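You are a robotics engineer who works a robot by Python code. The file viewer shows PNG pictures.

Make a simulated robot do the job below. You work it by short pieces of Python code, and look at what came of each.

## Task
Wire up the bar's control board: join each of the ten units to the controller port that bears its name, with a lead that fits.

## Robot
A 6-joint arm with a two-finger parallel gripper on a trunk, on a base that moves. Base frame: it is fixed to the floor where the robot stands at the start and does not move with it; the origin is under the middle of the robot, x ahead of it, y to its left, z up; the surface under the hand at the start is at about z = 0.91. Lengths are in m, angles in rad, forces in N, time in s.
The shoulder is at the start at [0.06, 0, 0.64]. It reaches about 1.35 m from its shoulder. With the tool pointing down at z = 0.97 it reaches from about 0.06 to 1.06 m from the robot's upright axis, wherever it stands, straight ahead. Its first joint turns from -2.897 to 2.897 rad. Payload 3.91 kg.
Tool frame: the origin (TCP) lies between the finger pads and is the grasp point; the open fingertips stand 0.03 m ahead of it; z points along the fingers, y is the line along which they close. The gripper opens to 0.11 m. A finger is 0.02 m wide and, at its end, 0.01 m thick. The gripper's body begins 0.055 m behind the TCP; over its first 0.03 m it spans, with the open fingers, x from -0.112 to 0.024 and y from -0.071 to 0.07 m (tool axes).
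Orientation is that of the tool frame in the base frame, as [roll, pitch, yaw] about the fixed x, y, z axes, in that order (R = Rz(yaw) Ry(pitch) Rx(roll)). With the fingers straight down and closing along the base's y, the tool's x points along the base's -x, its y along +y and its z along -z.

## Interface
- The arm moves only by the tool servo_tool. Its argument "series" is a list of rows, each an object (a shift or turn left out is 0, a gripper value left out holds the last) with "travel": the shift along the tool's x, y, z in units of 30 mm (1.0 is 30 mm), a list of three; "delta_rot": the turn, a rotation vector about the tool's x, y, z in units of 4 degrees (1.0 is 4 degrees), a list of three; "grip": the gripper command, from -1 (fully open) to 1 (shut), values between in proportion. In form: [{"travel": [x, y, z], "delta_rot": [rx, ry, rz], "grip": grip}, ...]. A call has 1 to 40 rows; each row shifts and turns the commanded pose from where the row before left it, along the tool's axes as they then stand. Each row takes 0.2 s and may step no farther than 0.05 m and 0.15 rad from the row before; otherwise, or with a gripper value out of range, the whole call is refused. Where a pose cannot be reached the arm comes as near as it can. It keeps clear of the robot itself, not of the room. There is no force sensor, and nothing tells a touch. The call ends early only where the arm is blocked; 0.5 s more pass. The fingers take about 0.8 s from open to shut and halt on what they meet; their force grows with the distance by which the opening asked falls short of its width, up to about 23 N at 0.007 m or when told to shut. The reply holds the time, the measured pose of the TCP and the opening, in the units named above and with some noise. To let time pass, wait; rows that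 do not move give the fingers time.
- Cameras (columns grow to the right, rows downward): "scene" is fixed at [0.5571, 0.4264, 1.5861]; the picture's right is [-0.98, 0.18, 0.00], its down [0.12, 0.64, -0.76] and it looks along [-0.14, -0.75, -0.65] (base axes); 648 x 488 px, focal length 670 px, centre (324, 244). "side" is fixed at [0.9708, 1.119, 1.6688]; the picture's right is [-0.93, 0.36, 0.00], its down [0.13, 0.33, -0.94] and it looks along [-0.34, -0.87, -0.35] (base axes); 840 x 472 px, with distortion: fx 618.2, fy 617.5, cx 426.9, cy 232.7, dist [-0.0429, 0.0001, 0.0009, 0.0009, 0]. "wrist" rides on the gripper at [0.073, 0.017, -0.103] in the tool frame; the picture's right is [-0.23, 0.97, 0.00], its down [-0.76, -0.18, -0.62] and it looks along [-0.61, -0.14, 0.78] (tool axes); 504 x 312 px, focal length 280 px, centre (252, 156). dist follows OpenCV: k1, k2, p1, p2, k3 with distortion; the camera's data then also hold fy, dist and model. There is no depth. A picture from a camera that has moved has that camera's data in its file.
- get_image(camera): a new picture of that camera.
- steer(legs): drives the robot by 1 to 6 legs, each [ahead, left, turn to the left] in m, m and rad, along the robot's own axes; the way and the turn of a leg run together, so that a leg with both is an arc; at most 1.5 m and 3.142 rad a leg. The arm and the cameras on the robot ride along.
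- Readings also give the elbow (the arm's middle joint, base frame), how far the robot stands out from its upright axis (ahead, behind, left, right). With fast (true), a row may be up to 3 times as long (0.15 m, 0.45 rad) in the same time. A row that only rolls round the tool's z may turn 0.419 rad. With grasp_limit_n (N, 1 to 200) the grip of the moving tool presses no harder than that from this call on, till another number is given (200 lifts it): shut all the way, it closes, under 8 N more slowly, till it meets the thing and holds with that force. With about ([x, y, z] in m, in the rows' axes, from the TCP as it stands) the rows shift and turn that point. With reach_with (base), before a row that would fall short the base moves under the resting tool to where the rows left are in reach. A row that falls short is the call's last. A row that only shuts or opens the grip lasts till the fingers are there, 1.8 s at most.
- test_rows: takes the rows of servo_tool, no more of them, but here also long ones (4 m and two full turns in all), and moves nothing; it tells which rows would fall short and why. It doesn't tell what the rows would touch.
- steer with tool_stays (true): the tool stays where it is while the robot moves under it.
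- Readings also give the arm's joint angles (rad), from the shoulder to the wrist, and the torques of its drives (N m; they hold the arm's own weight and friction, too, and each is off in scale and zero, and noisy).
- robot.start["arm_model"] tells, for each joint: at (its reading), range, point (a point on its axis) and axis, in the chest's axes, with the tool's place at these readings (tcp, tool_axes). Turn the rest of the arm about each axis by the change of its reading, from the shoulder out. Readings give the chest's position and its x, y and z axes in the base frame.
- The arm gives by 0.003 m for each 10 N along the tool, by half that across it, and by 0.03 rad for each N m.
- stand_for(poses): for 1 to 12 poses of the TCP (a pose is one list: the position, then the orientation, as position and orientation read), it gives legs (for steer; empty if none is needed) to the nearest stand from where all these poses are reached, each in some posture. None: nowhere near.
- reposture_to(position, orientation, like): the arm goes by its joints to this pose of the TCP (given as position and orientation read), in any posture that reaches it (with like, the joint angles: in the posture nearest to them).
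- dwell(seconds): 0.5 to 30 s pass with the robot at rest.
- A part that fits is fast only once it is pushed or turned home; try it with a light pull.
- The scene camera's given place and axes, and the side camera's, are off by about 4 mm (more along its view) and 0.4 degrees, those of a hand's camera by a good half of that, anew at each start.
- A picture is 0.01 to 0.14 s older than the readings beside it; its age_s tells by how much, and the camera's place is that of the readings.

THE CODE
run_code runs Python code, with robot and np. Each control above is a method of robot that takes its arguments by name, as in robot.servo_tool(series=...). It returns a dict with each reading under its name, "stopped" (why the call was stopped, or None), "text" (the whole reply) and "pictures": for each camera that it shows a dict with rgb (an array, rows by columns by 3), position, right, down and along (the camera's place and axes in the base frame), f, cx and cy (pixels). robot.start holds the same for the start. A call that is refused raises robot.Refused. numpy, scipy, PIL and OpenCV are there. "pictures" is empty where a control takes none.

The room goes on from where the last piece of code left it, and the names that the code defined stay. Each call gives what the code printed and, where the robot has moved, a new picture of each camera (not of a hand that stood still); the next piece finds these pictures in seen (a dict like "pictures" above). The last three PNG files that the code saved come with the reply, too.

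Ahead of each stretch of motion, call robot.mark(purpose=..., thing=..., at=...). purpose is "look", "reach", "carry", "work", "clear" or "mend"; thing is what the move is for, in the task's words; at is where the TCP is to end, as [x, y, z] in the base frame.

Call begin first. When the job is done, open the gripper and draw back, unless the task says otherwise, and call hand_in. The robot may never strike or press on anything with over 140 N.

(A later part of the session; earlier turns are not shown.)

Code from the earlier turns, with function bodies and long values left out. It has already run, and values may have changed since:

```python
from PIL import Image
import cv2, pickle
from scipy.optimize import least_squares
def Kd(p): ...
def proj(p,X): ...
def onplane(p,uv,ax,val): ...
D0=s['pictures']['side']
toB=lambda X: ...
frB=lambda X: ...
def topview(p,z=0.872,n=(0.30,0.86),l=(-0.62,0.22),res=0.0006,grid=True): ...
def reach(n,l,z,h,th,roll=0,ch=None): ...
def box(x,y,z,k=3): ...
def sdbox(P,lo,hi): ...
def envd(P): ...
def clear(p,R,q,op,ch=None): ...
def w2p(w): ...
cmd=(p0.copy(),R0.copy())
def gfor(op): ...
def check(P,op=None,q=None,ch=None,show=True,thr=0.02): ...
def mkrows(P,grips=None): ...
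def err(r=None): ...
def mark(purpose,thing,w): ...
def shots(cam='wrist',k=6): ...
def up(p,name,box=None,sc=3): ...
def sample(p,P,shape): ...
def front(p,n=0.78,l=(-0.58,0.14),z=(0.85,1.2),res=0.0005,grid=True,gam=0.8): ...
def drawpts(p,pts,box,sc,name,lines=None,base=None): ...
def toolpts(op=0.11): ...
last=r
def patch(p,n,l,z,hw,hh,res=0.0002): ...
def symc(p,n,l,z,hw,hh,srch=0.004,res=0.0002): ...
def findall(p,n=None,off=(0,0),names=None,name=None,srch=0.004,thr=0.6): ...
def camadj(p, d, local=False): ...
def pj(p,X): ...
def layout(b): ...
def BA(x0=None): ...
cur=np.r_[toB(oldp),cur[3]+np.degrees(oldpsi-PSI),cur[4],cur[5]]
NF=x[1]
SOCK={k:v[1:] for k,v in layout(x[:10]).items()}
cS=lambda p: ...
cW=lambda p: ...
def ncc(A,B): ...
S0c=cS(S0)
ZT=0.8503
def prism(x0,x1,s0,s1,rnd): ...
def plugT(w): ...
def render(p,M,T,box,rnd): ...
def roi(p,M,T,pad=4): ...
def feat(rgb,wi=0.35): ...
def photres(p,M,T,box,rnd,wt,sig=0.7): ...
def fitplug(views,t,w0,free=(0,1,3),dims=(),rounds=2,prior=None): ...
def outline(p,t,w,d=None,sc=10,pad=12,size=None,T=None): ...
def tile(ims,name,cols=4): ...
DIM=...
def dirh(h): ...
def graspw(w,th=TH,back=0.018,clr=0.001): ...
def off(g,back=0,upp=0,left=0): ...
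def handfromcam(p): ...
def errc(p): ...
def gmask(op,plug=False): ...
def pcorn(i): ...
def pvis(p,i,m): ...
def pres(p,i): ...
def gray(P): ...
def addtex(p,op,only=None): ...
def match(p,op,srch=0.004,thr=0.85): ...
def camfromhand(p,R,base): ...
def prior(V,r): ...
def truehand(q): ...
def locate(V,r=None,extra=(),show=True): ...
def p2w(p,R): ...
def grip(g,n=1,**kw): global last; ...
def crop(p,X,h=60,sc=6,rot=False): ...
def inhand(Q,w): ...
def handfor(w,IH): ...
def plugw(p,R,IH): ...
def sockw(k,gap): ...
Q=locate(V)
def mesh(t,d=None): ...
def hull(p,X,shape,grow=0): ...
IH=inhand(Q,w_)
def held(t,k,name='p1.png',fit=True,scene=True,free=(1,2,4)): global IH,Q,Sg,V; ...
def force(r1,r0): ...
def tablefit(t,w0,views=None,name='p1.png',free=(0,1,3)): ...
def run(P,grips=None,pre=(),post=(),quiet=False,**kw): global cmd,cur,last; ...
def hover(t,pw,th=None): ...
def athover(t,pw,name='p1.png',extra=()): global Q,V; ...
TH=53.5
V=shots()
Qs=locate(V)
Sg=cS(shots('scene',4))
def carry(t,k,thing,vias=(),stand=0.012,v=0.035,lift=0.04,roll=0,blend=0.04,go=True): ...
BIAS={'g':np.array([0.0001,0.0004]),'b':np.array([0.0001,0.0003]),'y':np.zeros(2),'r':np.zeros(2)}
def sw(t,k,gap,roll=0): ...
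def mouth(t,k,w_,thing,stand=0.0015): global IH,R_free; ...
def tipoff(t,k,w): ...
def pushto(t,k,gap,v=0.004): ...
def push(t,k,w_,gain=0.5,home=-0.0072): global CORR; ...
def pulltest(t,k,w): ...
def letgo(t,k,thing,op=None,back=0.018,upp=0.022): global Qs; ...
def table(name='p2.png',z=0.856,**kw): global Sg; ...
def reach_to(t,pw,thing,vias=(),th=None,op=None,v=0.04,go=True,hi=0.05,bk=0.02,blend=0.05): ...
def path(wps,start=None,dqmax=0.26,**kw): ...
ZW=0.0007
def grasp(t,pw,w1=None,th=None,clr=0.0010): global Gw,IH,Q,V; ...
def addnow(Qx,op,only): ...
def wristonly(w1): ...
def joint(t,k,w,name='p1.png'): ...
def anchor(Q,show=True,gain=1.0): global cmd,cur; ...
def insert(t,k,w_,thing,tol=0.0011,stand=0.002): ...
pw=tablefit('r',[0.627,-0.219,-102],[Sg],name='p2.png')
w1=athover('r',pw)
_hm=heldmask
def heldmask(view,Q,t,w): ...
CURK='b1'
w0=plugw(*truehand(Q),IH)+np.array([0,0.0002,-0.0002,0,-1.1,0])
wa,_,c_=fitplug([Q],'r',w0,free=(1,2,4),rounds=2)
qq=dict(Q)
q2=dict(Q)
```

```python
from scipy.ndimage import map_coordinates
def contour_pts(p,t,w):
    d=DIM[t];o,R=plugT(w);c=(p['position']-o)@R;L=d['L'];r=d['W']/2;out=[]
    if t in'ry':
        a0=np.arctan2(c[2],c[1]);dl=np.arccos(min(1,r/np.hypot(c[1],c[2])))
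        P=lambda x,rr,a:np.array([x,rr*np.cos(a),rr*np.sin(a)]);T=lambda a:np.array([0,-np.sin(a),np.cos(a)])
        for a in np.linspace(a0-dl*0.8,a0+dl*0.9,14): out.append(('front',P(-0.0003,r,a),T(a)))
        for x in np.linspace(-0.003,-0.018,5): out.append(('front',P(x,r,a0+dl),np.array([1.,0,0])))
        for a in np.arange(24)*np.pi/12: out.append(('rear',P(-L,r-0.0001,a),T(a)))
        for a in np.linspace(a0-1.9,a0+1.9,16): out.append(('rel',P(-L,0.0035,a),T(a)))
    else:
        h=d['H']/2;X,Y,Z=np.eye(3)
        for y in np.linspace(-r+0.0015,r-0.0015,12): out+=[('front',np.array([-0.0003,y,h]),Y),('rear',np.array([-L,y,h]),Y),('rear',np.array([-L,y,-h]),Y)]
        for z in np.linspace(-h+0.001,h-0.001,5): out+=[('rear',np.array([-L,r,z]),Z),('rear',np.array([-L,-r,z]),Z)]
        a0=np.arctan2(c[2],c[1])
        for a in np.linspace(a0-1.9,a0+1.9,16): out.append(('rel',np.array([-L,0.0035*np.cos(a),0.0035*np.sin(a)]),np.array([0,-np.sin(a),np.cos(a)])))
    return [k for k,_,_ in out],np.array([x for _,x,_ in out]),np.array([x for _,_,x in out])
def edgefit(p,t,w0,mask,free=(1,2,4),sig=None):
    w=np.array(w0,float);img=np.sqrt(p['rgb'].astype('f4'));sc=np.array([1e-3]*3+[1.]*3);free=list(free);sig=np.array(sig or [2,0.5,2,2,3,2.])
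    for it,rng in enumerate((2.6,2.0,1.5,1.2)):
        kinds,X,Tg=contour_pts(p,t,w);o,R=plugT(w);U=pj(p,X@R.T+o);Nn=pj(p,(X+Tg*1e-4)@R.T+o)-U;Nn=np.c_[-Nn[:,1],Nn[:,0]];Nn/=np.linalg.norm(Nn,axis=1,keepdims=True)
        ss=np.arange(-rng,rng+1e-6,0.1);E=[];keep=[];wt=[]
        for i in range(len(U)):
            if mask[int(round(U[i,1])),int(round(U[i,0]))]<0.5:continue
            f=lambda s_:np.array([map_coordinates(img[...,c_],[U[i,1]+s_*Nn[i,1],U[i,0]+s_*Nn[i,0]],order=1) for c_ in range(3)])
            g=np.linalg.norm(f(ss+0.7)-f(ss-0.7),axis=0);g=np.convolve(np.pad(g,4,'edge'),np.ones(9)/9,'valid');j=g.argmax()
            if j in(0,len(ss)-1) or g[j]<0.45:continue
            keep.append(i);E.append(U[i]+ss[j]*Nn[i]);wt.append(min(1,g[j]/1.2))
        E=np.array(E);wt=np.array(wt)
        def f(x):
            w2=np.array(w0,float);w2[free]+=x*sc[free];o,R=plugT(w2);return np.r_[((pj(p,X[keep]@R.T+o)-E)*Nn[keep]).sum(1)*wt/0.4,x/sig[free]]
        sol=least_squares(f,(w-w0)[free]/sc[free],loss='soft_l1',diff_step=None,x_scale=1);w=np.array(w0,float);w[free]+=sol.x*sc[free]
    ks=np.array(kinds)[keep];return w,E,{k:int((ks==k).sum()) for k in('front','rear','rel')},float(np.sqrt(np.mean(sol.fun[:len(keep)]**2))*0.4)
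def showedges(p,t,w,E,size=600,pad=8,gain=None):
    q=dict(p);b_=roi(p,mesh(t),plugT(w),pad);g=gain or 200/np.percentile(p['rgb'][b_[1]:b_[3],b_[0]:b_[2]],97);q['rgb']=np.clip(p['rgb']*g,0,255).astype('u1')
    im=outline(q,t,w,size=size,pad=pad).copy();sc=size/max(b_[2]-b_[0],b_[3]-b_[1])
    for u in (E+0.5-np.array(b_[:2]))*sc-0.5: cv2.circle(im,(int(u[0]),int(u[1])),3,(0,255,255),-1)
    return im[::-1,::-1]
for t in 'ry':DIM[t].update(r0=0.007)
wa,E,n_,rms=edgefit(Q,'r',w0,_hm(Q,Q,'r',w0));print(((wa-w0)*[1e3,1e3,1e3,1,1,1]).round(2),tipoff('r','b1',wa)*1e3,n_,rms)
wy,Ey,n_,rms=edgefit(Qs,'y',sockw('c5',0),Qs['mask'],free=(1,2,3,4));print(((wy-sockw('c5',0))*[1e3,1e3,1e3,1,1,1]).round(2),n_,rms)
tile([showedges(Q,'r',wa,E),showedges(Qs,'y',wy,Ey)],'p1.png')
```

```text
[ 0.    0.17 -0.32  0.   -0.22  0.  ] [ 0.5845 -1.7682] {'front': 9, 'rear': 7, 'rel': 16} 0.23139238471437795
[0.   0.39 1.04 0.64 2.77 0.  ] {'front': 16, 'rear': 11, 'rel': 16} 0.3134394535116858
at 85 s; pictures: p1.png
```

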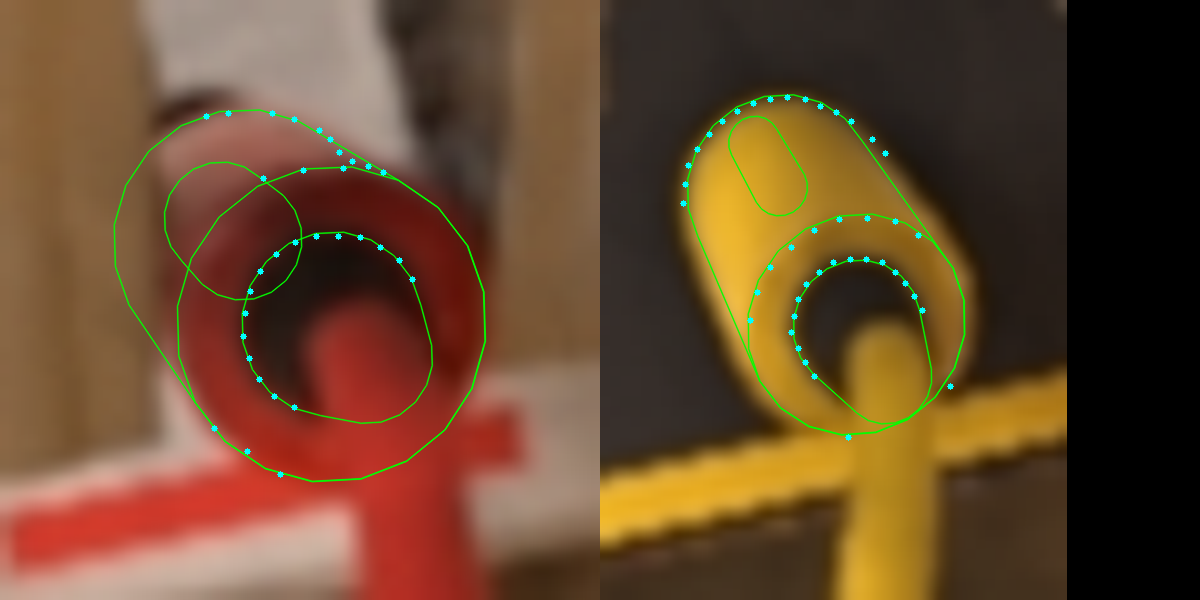

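```python
def edgefit(p,t,w0,mask,free=(1,2,4),sig=None,gam=2.2):
    w=np.array(w0,float);img=(p['rgb'].astype('f4')/255)**gam;sc=np.array([1e-3]*3+[1.]*3);free=list(free);sig=np.array(sig or [2,0.5,2,2,3,2.])
    for it,rng in enumerate((2.6,2.0,1.5,1.2)):
        kinds,X,Tg=contour_pts(p,t,w);o,R=plugT(w);U=pj(p,X@R.T+o);Nn=pj(p,(X+Tg*1e-4)@R.T+o)-U;Nn=np.c_[-Nn[:,1],Nn[:,0]];Nn/=np.linalg.norm(Nn,axis=1,keepdims=True)
        ss=np.arange(-rng,rng+1e-6,0.1);E=[];keep=[];wt=[]
        for i in range(len(U)):
            if not(0<=U[i,1]<mask.shape[0]-1 and 0<=U[i,0]<mask.shape[1]-1) or mask[int(round(U[i,1])),int(round(U[i,0]))]<0.5:continue
            f=lambda s_:np.array([map_coordinates(img[...,c_],[U[i,1]+s_*Nn[i,1],U[i,0]+s_*Nn[i,0]],order=1) for c_ in range(3)])
            m=f(ss).mean(1,keepdims=True)+0.004
            g=np.linalg.norm((f(ss+0.7)-f(ss-0.7))/m,axis=0);g=np.convolve(np.pad(g,4,'edge'),np.ones(9)/9,'valid');j=g.argmax()
            if j in(0,len(ss)-1) or g[j]<0.25:continue
            keep.append(i);E.append(U[i]+ss[j]*Nn[i]);wt.append(min(1,g[j]/0.7))
        E=np.array(E);wt=np.array(wt)
        def f(x):
            w2=np.array(w0,float);w2[free]+=x*sc[free];o,R=plugT(w2);return np.r_[((pj(p,X[keep]@R.T+o)-E)*Nn[keep]).sum(1)*wt/0.4,x/sig[free]]
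        sol=least_squares(f,(w-w0)[free]/sc[free],loss='soft_l1');w=np.array(w0,float);w[free]+=sol.x*sc[free]
    ks=np.array(kinds)[keep];return w,E,{k:int((ks==k).sum()) for k in('front','rear','rel')},float(np.sqrt(np.mean(sol.fun[:len(keep)]**2))*0.4)
for gam in(1.0,2.2):
    wa,E,n_,rms=edgefit(Q,'r',w0,_hm(Q,Q,'r',w0),gam=gam);print(gam,((wa-w0)*[1e3,1e3,1e3,1,1,1]).round(2),tipoff('r','b1',wa)*1e3,n_,rms)
    wy,Ey,n_,rms=edgefit(Qs,'y',sockw('c5',0),Qs['mask'],free=(1,2,3,4),gam=gam);print(((wy-sockw('c5',0))*[1e3,1e3,1e3,1,1,1]).round(2),n_,rms)
tile([showedges(Q,'r',wa,E),showedges(Qs,'y',wy,Ey)],'p1.png')
F=findall(Qs,names=['c2','c3','c4','c6','c7'],srch=0.002);print({k:((np.array(v[1:3])-SOCK[k])*1000).round(2) for k,v in F.items()})
F=findall(Q,names=['b2'],srch=0.002);print({k:((np.array(v[1:3])-SOCK[k])*1000).round(2) for k,v in F.items()})
```

```text
1.0 [0.   0.29 0.85 0.   1.96 0.  ] [ 0.7034 -0.2513] {'front': 7, 'rear': 6, 'rel': 16} 0.3417548710050229
[0.   0.24 0.94 0.26 2.23 0.  ] {'front': 19, 'rear': 10, 'rel': 16} 0.41450499568408966
2.2 [0.   0.36 0.59 0.   1.2  0.  ] [ 0.776  -0.6376] {'front': 10, 'rear': 6, 'rel': 16} 0.4545825852398977
[0.   0.22 0.64 0.61 1.3  0.  ] {'front': 19, 'rear': 15, 'rel': 15} 0.5224257034019817
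{'c2': array([ 0.12, -0.02]), 'c3': array([ 0.16, -0.05]), 'c4': array([ 0.15, -0.04]), 'c6': array([ 0.13, -0.  ]), 'c7': array([ 0.11, -0.  ])}
{'b2': array([-0.31,  0.24])}
at 85 s; pictures: p1.png
```

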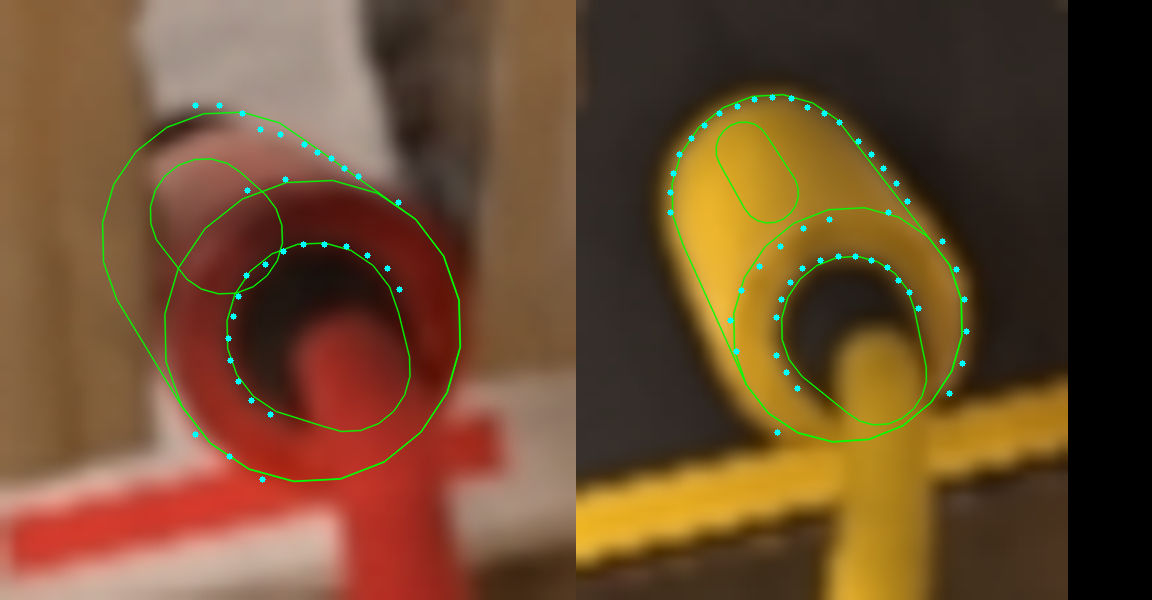

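```python
wb=wa.copy();wb[1]-=0.0001;wb[2]-=0.00045;wb[4]-=0.7;print(tipoff('r','b1',wb)*1e3,wb)
KEEP=[('b1','r',Q,wb)]
w_=insert('r','b1',wb,'red lead into the SYRUP PUMP unit')
```

```text
[ 0.676  -1.1976] [ 0.7676 -0.1121  0.896   0.1869 -1.2091 -0.1603]
rows 4 jmargin 0.51 dq 0.02 q [ 0.62 -0.04  0.    2.05  0.74  0.3  -0.88] {}
t 86.5 cur [ 0.7409 -0.1136  0.9168 -0.0017 52.8977  0.    ] err mm [-1.1 -0.2 -0.3] deg [ 0.23 -0.04 -0.36] op 0.0117
locate: 14 feats, med 0.36 px, shift from readings [ 0.3 -0.3  1.8] [ 0.59 -0.07 -0.18]
in-hand change mm/deg [0. 0. 0. 0. 0. 0.] cost 0.00
gap of body 11.7 mm; tip off socket l,z [-0.73 -0.04] yaw,pitch,roll [-0.33 -0.45  0.17] | hand-cmd [-0.5 -0.5  0.3]
  pushed to 0.0024999999999999996 force [ 9.  -2.1  0.1]
locate: 12 feats, med 0.29 px, shift from readings [-0.4 -0.9  1.4] [ 0.59 -0.07 -0.21]
in-hand change mm/deg [0. 0. 0. 0. 0. 0.] cost 0.00
gap of body 5.9 mm; tip off socket l,z [0.2  0.21] yaw,pitch,roll [-0.13 -0.67  0.28] | hand-cmd [-3.2 -0.2  0.7]
  pushed to -0.0072 force [23.6 -4.6  1.1]
locate: 13 feats, med 0.28 px, shift from readings [-0.5 -0.5  0.5] [ 0.55  0.01 -0.11]
in-hand change mm/deg [0. 0. 0. 0. 0. 0.] cost 0.00
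gap of body 1.0 mm; tip off socket l,z [0.1  0.14] yaw,pitch,roll [ 0.25 -1.06  0.25] | hand-cmd [-7.8 -0.5  0.9]
at 91 s; pictures: scene, wrist, side, p1.png
```

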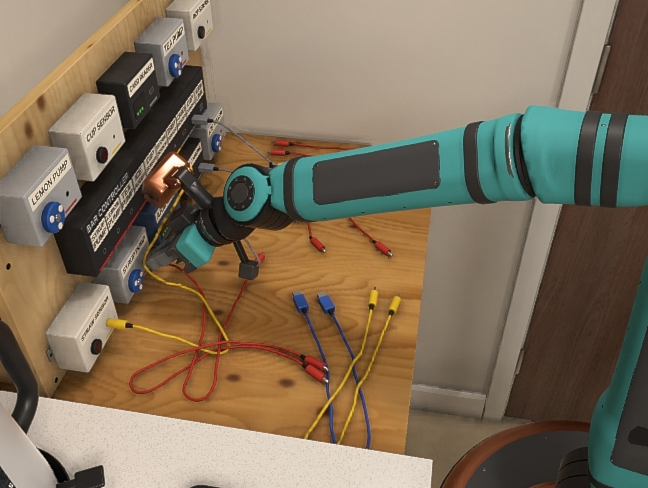

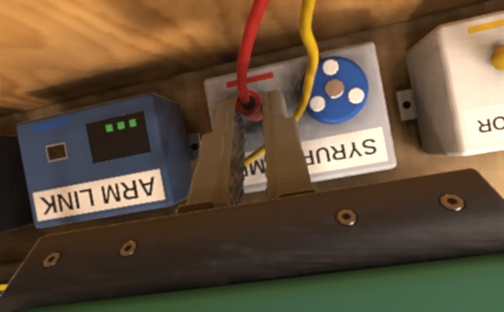

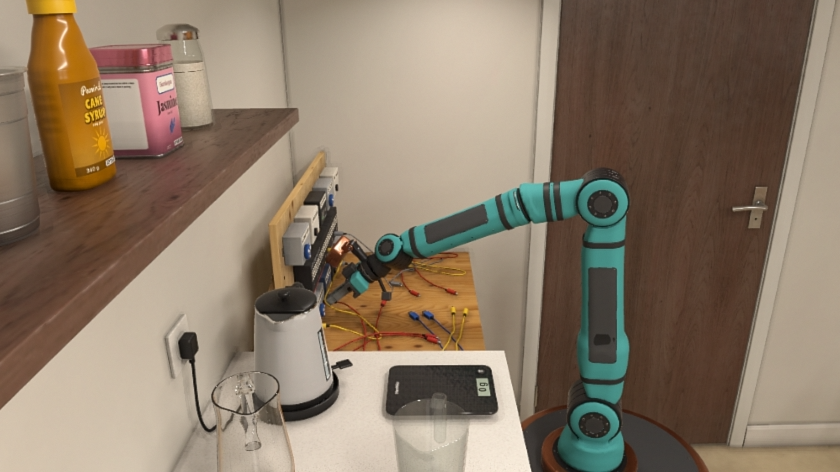

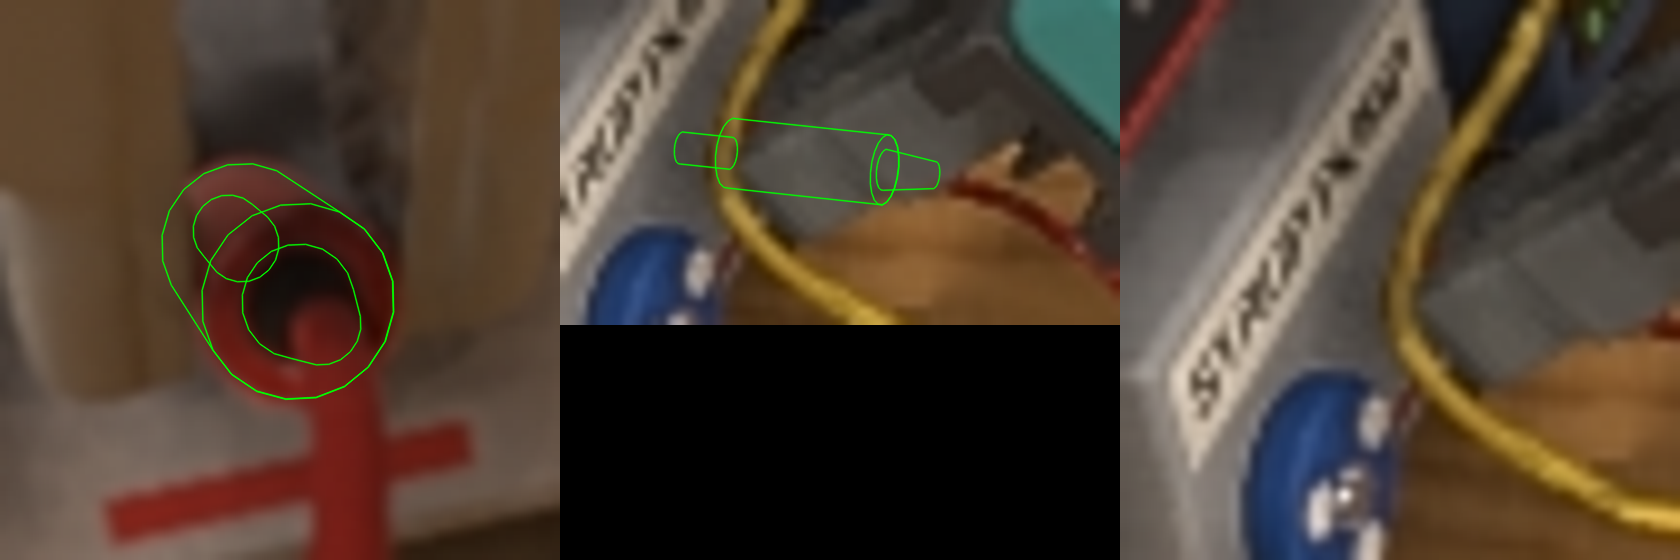

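```python
def seat(t,k,view=None):
    view=view or cS(shots('scene',4));w,_,c_=fitplug([view],t,sockw(k,0),free=(0,),rounds=2);print(k,'gap by scene %.2f mm cost %.2f'%((NF-w[0])*1e3,c_));return outline(view,t,sockw(k,0),size=450,pad=10)
KEEP.append(('b1 seated','r',Q,w_))
if pulltest('r','b1',w_):
    letgo('r','b1','red lead in the SYRUP PUMP unit',op=0.020);table()
    tile([seat('r','b1',Sg),seat('y','b0',Sg),seat('y','c5',Sg),seat('g','c8',Sg),seat('g','b3',Sg)],'p3.png',3)
```

```text
pull: force [-3.7 -3.   0.1]
locate: 13 feats, med 0.30 px, shift from readings [ 0.2 -0.5  0.5] [ 0.35  0.1  -0.15]
in-hand change mm/deg [0. 0. 0. 0. 0. 0.] cost 0.00
gap of body 1.0 mm; tip off socket l,z [0.12 0.25] yaw,pitch,roll [0.15 0.13 0.15] | hand-cmd [ 1.5 -0.   0.1]
  came out by -0.02 mm
locate: 13 feats, med 0.29 px, shift from readings [ 0.  -0.5 -0.1] [ 0.31 -0.1  -0.09]
seated plug off [ 0.   -0.38  0.35 -0.88  1.04  0.  ] cost 1.74
b1 gap by scene -5.14 mm cost 1.32
b0 gap by scene 2.44 mm cost 4.50
c5 gap by scene -1.71 mm cost 7.13
c8 gap by scene -5.81 mm cost 5.46
b3 gap by scene -4.15 mm cost 5.56
at 95 s; pictures: scene, wrist, side, p1.png, p2.png, p3.png
```

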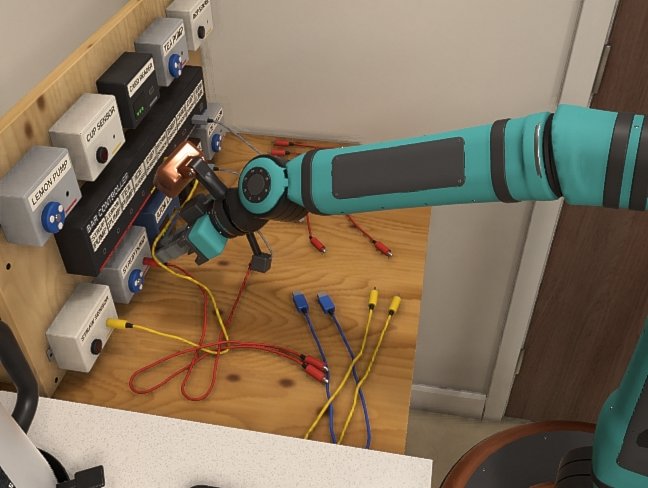

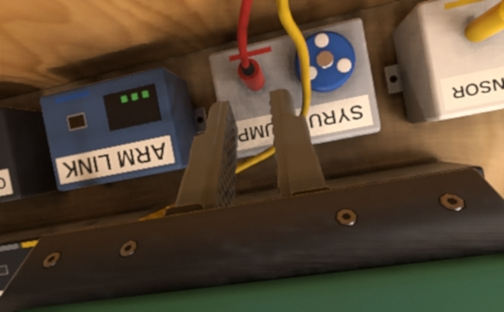

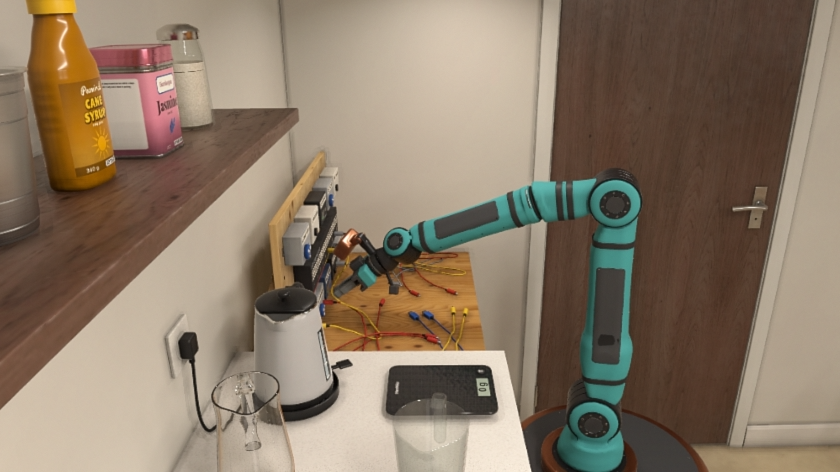

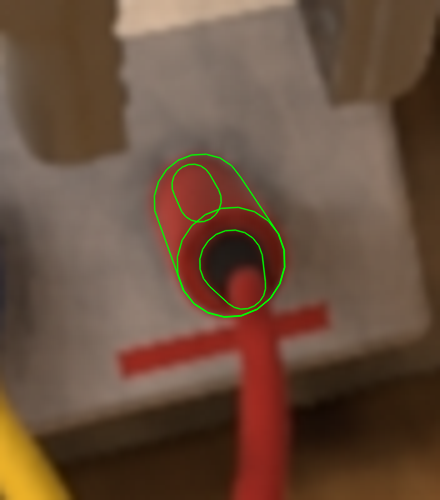

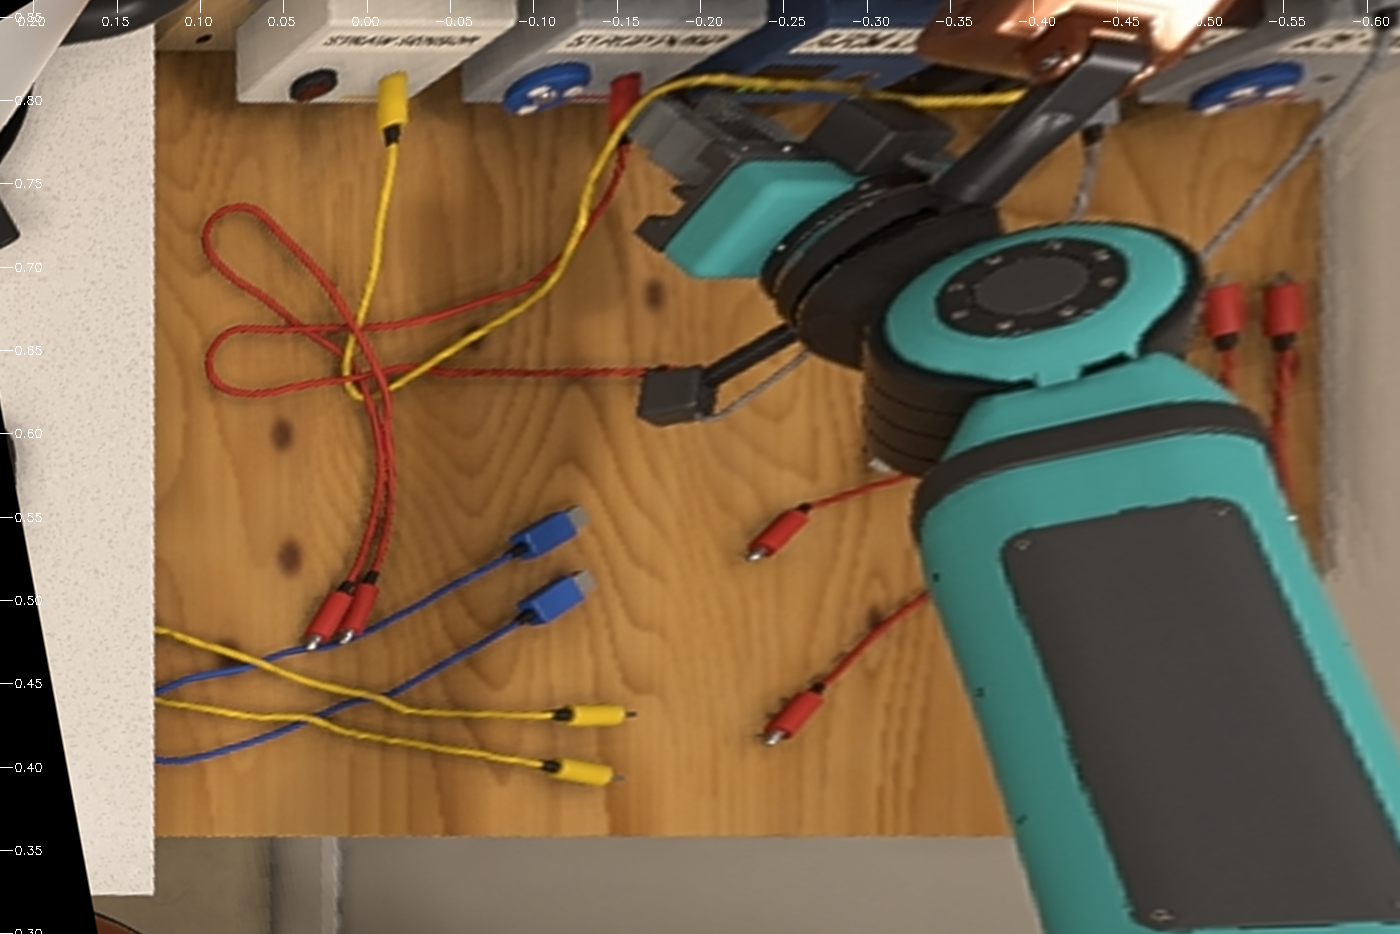

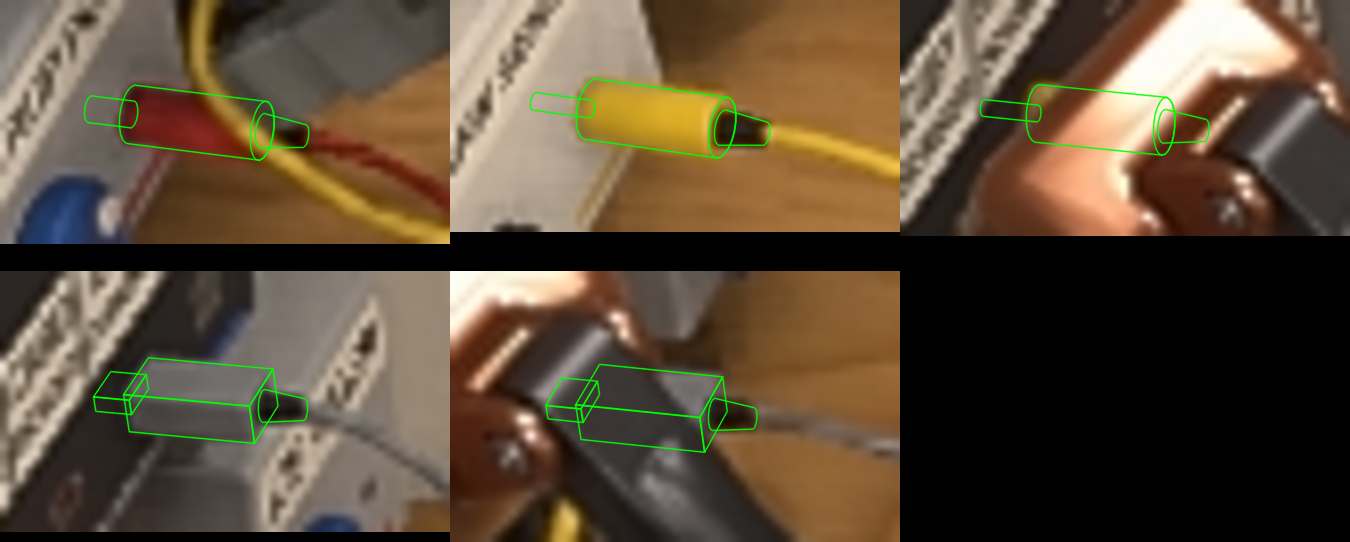

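```python
Dn=shots('side',6);pts=[];uvs=[]
for n0 in np.arange(0.40,0.74,0.06):
    for l0 in np.arange(-0.52,0.0,0.07):
        A=topview(S0c,ZT+0.002,(n0-0.035,n0+0.035),(l0-0.05,l0+0.05),0.001,False).astype('f4');B=topview(D0,ZT+0.002,(n0-0.065,n0+0.065),(l0-0.10,l0+0.10),0.001,False).astype('f4')
        A=cv2.GaussianBlur(A,(0,0),sigmaX=2.5,sigmaY=1);C=cv2.matchTemplate(B,A,cv2.TM_CCOEFF_NORMED);y,x_=np.unravel_index(C.argmax(),C.shape)
        if C.max()>0.8: pts.append(frB([n0,l0,ZT+0.002]));uvs.append(proj(D0,frB([n0-(y-30)*0.001,l0-(x_-50)*0.001,ZT+0.002])))
pts=np.array(pts);uvs=np.array(uvs)
sol=least_squares(lambda d:np.r_[((proj(camadj(D0,d),pts)-uvs)/0.4).ravel(),d[:3]/0.004,d[3:]/0.007],np.zeros(6),x_scale=1e-3,loss='soft_l1');DE=sol.x;print(len(pts),DE*1e3,np.median(np.abs(sol.fun[:-6]))*0.4)
def cD(p):
    q=camadj(p,DE);K,d=Kd(p);q['rgb']=cv2.undistort(p['rgb'],K,d);q.pop('dist');q.pop('fy');return q
Dc=cD(Dn)
Image.fromarray(topview(Dc,0.856,(0.45,0.80),(-0.40,0.0),0.0005)).save('p2.png')
tile([outline(Dc,'b',[0.5458,-0.1183,0.8554,-60.3,0,0],size=300)],'p3.png')
```

```text
36 [ 0.5297  5.1411 -5.136  -0.8819 -4.5162  5.6442] 0.20986824953538985
at 95 s; pictures: p2.png, p3.png
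```

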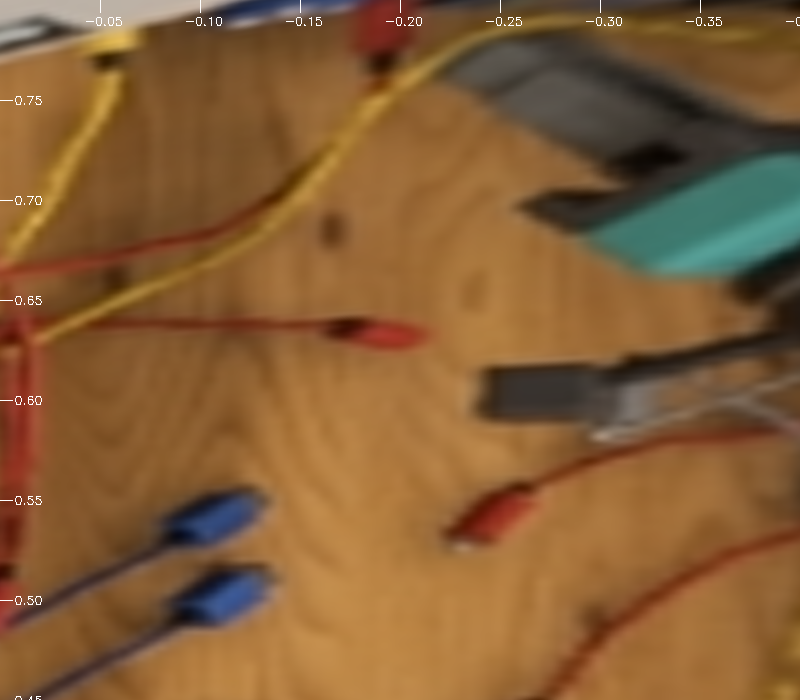

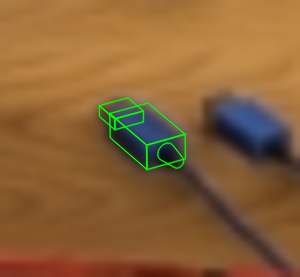

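```python
CURK=None
pw=tablefit('r',[0.630,-0.206,-100],[Dc],name='p2.png')
reach_to('r',pw,'other end of the red lead',vias=[[0.65,-0.113,0.945,0,53,0],[0.63,-0.135,0.965,-60,53,0]],hi=0.04,bk=0.005,op=0.026,blend=0.04)
w1=athover('r',pw)
```

```text
plug r [  0.6314  -0.1998   0.8563 -98.5607   0.       0.    ] cost 0.67
rows 22 jmargin 0.40 dq 0.26 q [ 0.39  0.09  0.    1.96 -0.95  1.39  2.03] {}
t 99.7 cur [  0.6379  -0.1561   0.8952 -98.5607  53.5      0.    ] err mm [-0.7 -0.8 -1.9] deg [ 0.33 -0.42 -0.17] op 0.0259
locate: 7 feats, med 0.25 px, shift from readings [-0.7  0.6  0.2] [-0.14  0.03 -0.02]
wrist fit: along -7.0 left 5.9 mm, heading -84.8 (13.8) cost 4.26 | hand-cmd [-1.7 -0.3 -0.8]
at 100 s; pictures: scene, wrist, side, p2.png, p1.png
```

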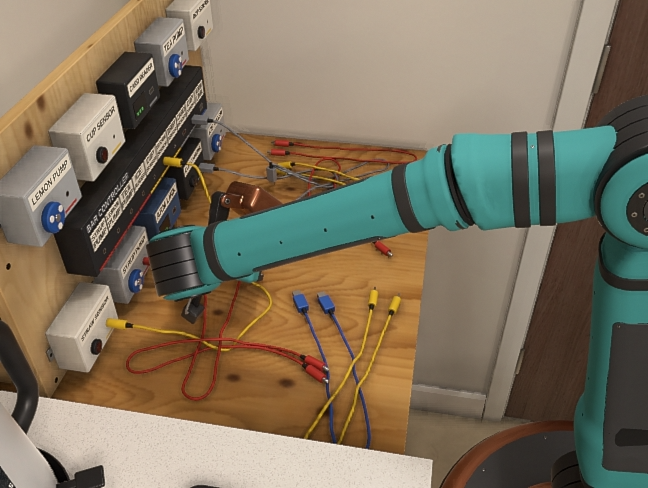

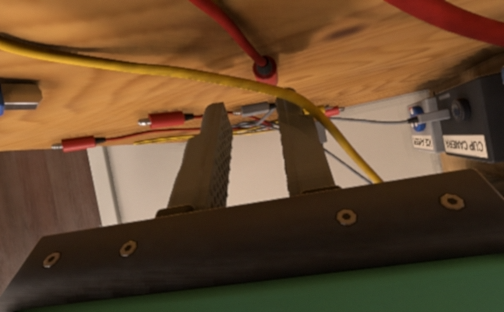

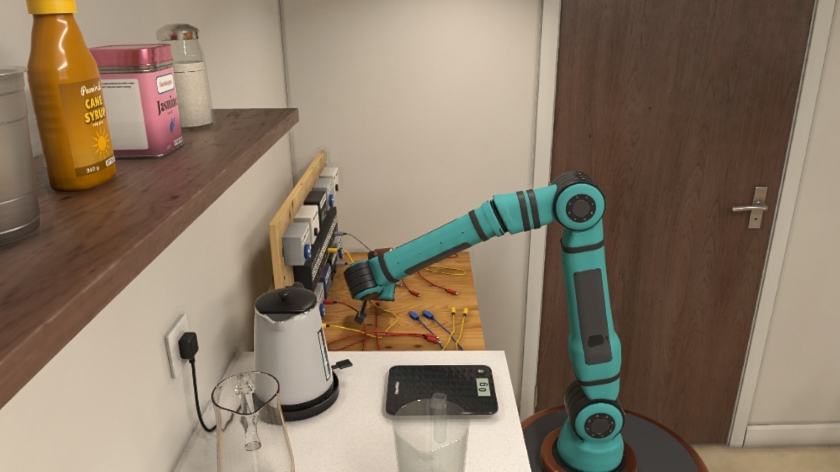

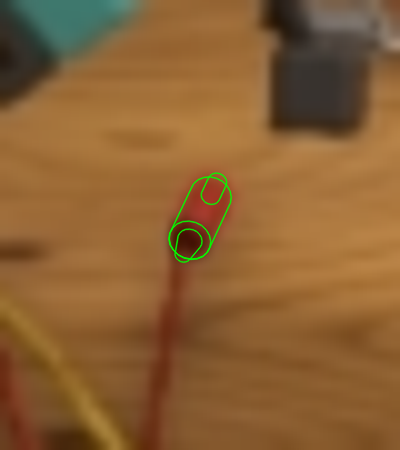

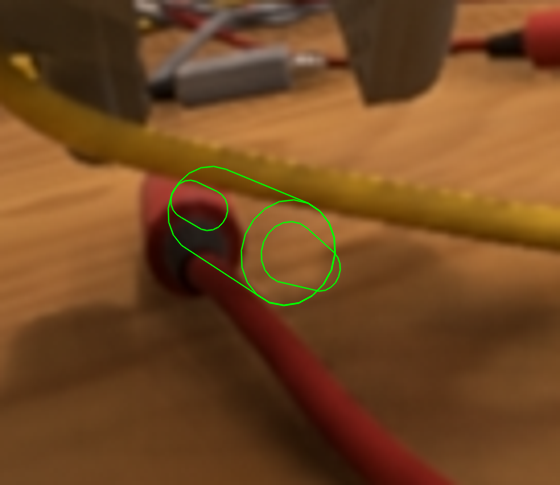

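```python
def colmask(p,col,grow=2):
    h=cv2.cvtColor(p['rgb'],cv2.COLOR_RGB2HSV).astype(int);H,S_,V_=h[...,0],h[...,1],h[...,2]
    m={'y':(H>=18)&(H<=32)&(S_>170),'r':((H<=7)|(H>170))&(S_>130),'b':(H>100)&(H<125)&(S_>90)}[col]
    return cv2.dilate(m.astype('u1'),np.ones((2*grow+1,)*2,'u1'))>0
def fromrear(t,uv,hs,p=None,extra_mask=None,name='p1.png'):
    p=p or Q;z=ZT+DIM[t]['H']/2;X=toB(onplane(p,uv,2,z));best=None
    if extra_mask is not None: p['mask']=gmask(last['opening'])*~extra_mask
    for h in hs:
        w0=np.r_[X+dirh(h)*DIM[t]['L'],h,0,0];w,_,c_=fitplug([p],t,w0,free=(0,1,3),rounds=2);print(w,'%.2f'%c_)
        if best is None or c_<best[0]:best=(c_,w)
    qq=dict(p);qq['rgb']=np.clip(p['rgb']*(0.7+0.7*p['mask'][...,None]),0,255).astype('u1')
    tile([outline(qq,t,best[1],size=600,pad=25)[::-1,::-1]],name);return best[1]
w1=fromrear('r',(264,69),[-110,-100],extra_mask=colmask(Q,'y',2))
```

```text
[   0.6392   -0.2056    0.8563 -100.513     0.        0.    ] 1.98
[   0.6392   -0.2057    0.8563 -100.5533    0.        0.    ] 1.96
at 100 s; pictures: p1.png
```

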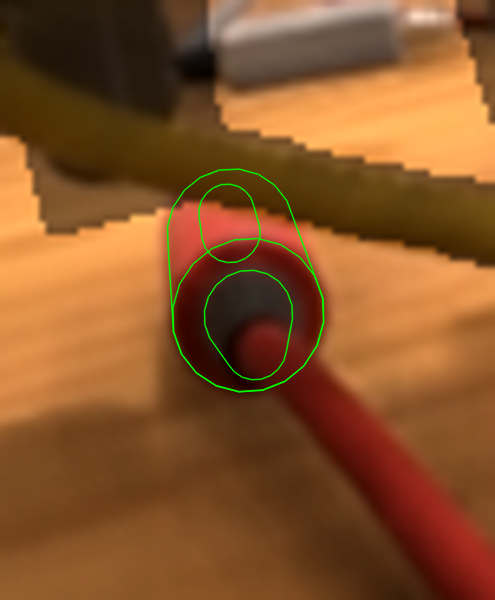

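```python
pw=wristonly(w1);print(pw)
def grasp(t,pw,w1=None,th=None,clr=0.0010):
    global Q,V,IH,Gw
    w=np.array(pw,float);dz=0
    if w1 is not None:
        lf=dirh(pw[3]+90);al=(w1[:3]-pw[:3])@dirh(pw[3]);cam=toB(Q['position']);d=w1[:3]-cam;s_=al/(d@dirh(pw[3]));wf=w1[:3]-d*s_
        dz=float(np.clip(0.5*(wf[2]-w1[2]-ZW),-0.0008,0.0008));w[:3]+=lf*((wf-pw[:3])@lf);w[3]=0.3*pw[3]+0.7*w1[3];print('height corr %.1f mm'%(dz*1e3))
    anchor(Q,False);G=graspw(w,th or TH,clr=clr+dz);P=path([off(G,0.001,0.013),G],v=0.012,blend=0.005);check(P,thr=0.0001)
    run(P,post=[{},{'grip':1.0}]);V=shots();Q=locate(V)
    if len(Q['obs'])>8: anchor(Q)
    p,R=cmd;w[2]=ZT+DIM[t]['H']/2+(0.0012 if t in'ry' else 0.0018)+dz;w[3]=cur[3];w[5]=cur[5];w[4]=0.3 if t in'ry' else 1.4
    o,Rp=plugT(w);IH=(R.T@(o-p),R.T@Rp);IH[0][1]=0.0006;print('in hand',IH[0],'opening',last['opening']);Gw=w
    assert abs(last['opening']-DIM[t]['W'])<0.002
grasp('r',pw)
carry('r','c0','red lead to the SYRUP PUMP port',vias=[[0.615,-0.19,1.0,-95,53,0],[0.61,-0.08,1.035,-45,53,0],[0.66,-0.025,1.025,-5,53,0]],lift=0.03,stand=0.016)
def held(t,k,name='p1.png',fit=True,scene=True,free=(1,2,4)):
    global Q,IH,V,Sg,CURK
    V=shots();Q=locate(V);w=plugw(*truehand(Q),IH);w_=w;CURK=k;ims=[];sc=[1e3,1e3,1e3,1,1,1]
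    if fit:
        Q['mask']=heldmask(Q,Q,t,w);wp,_,c_=fitplug([Q],t,w,free=free,rounds=2);print('shading fit',((wp-w)*sc).round(2),'cost %.2f'%c_);ws=[wp]
        for gam in(0.5,2.2):
            we,E,n_,rms=edgefit(Q,t,w,Q['mask'],free=free,gam=gam);print('edge fit   ',((we-w)*sc).round(2),n_,'%.2f'%rms);ws.append(we)
        w_=np.median(ws,0);ims.append(showedges(Q,t,w_,E,size=560));KEEP.append((k,t,Q,w_))
    else: ims.append(outline(Q,t,w_,size=560,pad=20)[::-1,::-1])
    print('gap of body %.1f mm; tip off socket l,z'%((NF-w_[0])*1e3),(tipoff(t,k,w_)*1e3).round(2),'yaw,pitch,roll',w_[3:].round(2),'| hand-cmd',(toB(truehand(Q)[0]-cmd[0])*1e3).round(1))
    if scene: Sg=cS(shots('scene',4));ims+=[outline(Sg,t,w_,size=560),crop(Sg,frB(w_[:3]),28,10)]
    tile(ims,name,3);return w_
w_=held('r','c0')
```

```text
[   0.6397   -0.2028    0.8563 -100.5533    0.        0.    ]
rows 5 jmargin 0.61 dq 0.01 q [ 0.41  0.12  0.    1.95 -0.94  1.38  2.06] {}
t 101.6 cur [   0.6464   -0.1673    0.8772 -100.5533   53.5       0.    ] err mm [1.5 0.1 0.5] deg [-0.01  0.02 -0.01] op 0.0117
locate: 1 feats, med 0.02 px, shift from readings [-0.  -0.  -0.5] [ 0.04 -0.01 -0.03]
in hand [-0.0057  0.0006  0.0408] opening 0.0117
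rows 21 jmargin 0.51 dq 0.25 q [ 0.45 -0.13  0.    1.96  0.17  0.39 -0.2 ] {}
t 106.3 cur [ 0.7268 -0.0208  1.0159 -0.     53.2     0.    ] err mm [ 3.5  1.3 -1.2] deg [-0.12  0.09 -0.26] op 0.0117
locate: 21 feats, med 0.31 px, shift from readings [-0.5 -0.4  0.6] [ 0.15  0.   -0.03]
shading fit [ 0.   -0.15  0.51  0.    0.69  0.  ] cost 0.85
edge fit    [ 0.   -0.03  0.87  0.    1.78  0.  ] {'front': 7, 'rear': 4, 'rel': 16} 0.19
edge fit    [0.   0.13 0.68 0.   0.9  0.  ] {'front': 6, 'rear': 5, 'rel': 15} 0.47
gap of body 22.6 mm; tip off socket l,z [ 0.88 -0.2 ] yaw,pitch,roll [-0.18  0.67 -0.08] | hand-cmd [ 2.4  1.1 -0.8]
at 106 s; pictures: scene, wrist, side, p1.png
```

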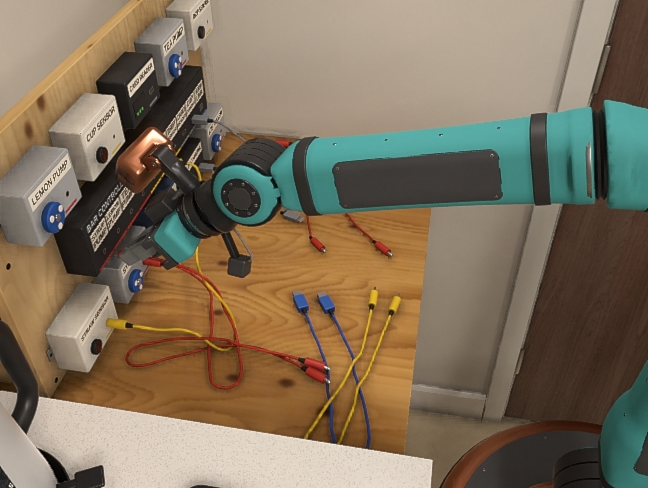

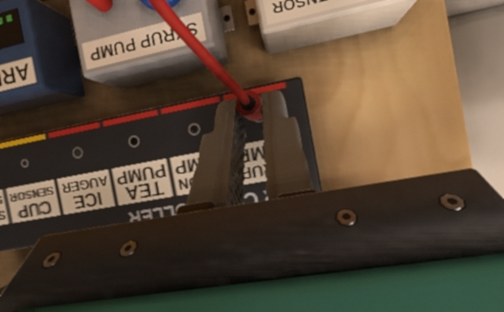

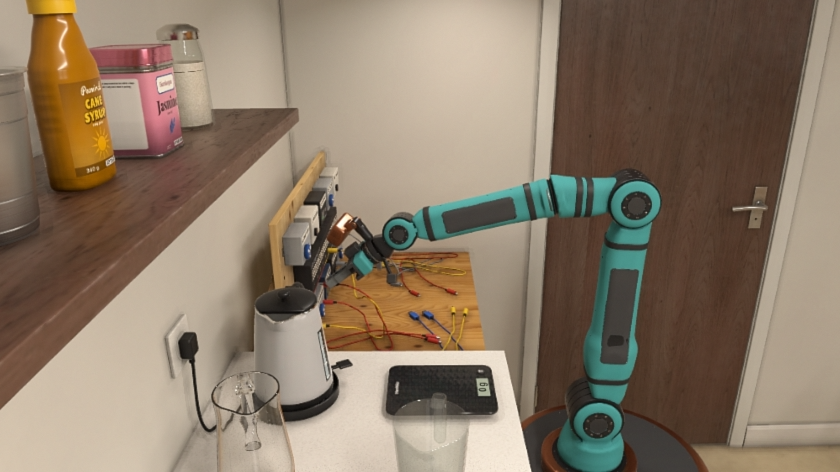

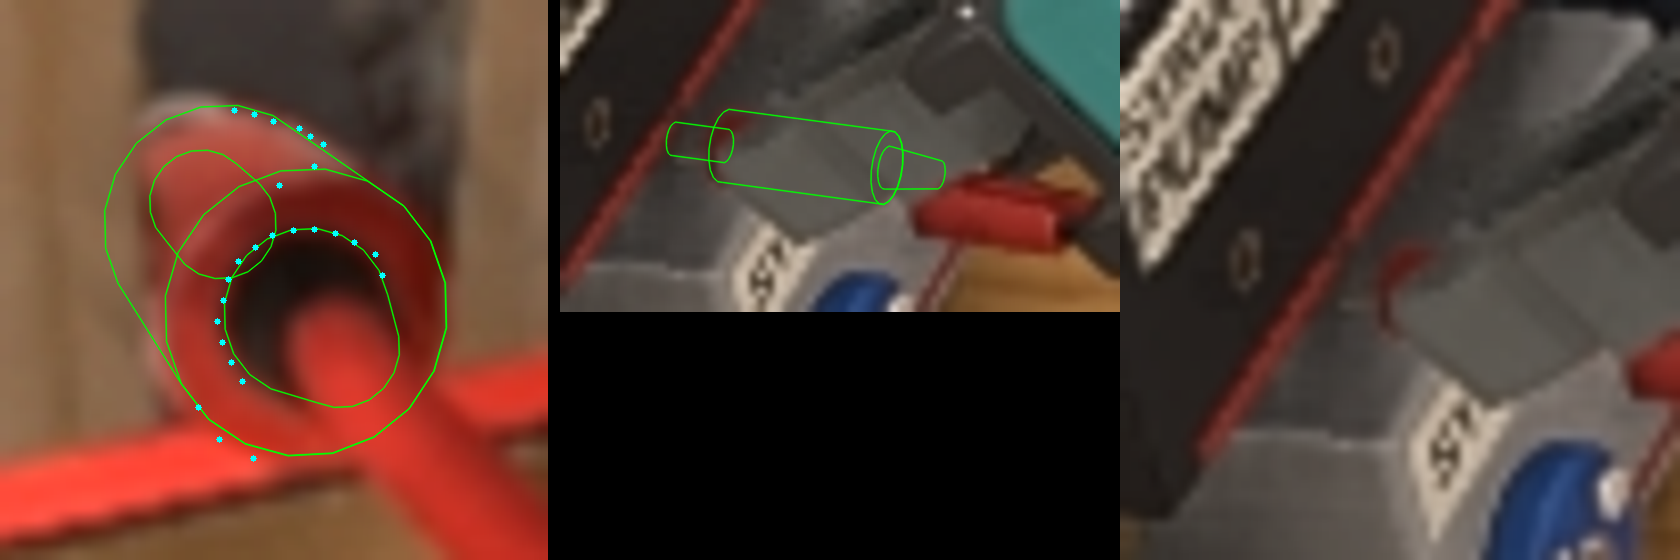

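```python
BIAS['r']=np.array([0.0,0.0001])
wb=w_+np.array([0,0,-0.00035,0,-0.5,0])
w_=insert('r','c0',wb,'red lead into the SYRUP PUMP port')
```

```text
rows 5 jmargin 0.61 dq 0.01 q [ 0.44 -0.11  0.    1.93  0.16  0.4  -0.19] {}
t 107.8 cur [ 0.7409 -0.0208  1.0159  0.0006 52.8036  0.    ] err mm [-0.1 -0.3  1.3] deg [-0.12 -0.31 -0.26] op 0.0117
locate: 18 feats, med 0.24 px, shift from readings [-0.3 -0.6 -0.1] [ 0.14 -0.08 -0.09]
gap of body 10.6 mm; tip off socket l,z [-0.68  0.35] yaw,pitch,roll [-0.24  0.19 -0.15] | hand-cmd [ 0.4 -0.4  0.2]
  pushed to 0.0024999999999999996 force [8.7 0.4 0.9]
locate: 16 feats, med 0.29 px, shift from readings [-0.4 -0.7 -0.6] [ 0.2  -0.03 -0.05]
gap of body 5.1 mm; tip off socket l,z [-0.24  0.28] yaw,pitch,roll [ 0.15 -0.15  0.1 ] | hand-cmd [-2.5 -0.7  0.6]
  pushed to -0.0072 force [20.   0.4  1.8]
locate: 17 feats, med 0.38 px, shift from readings [-0.4 -0.7  0.1] [ 0.16 -0.02 -0.08]
gap of body 0.0 mm; tip off socket l,z [-0.16  0.22] yaw,pitch,roll [ 0.17 -0.54  0.13] | hand-cmd [-7.  -0.7  0.8]
at 110 s; pictures: scene, wrist, side, p1.png
```

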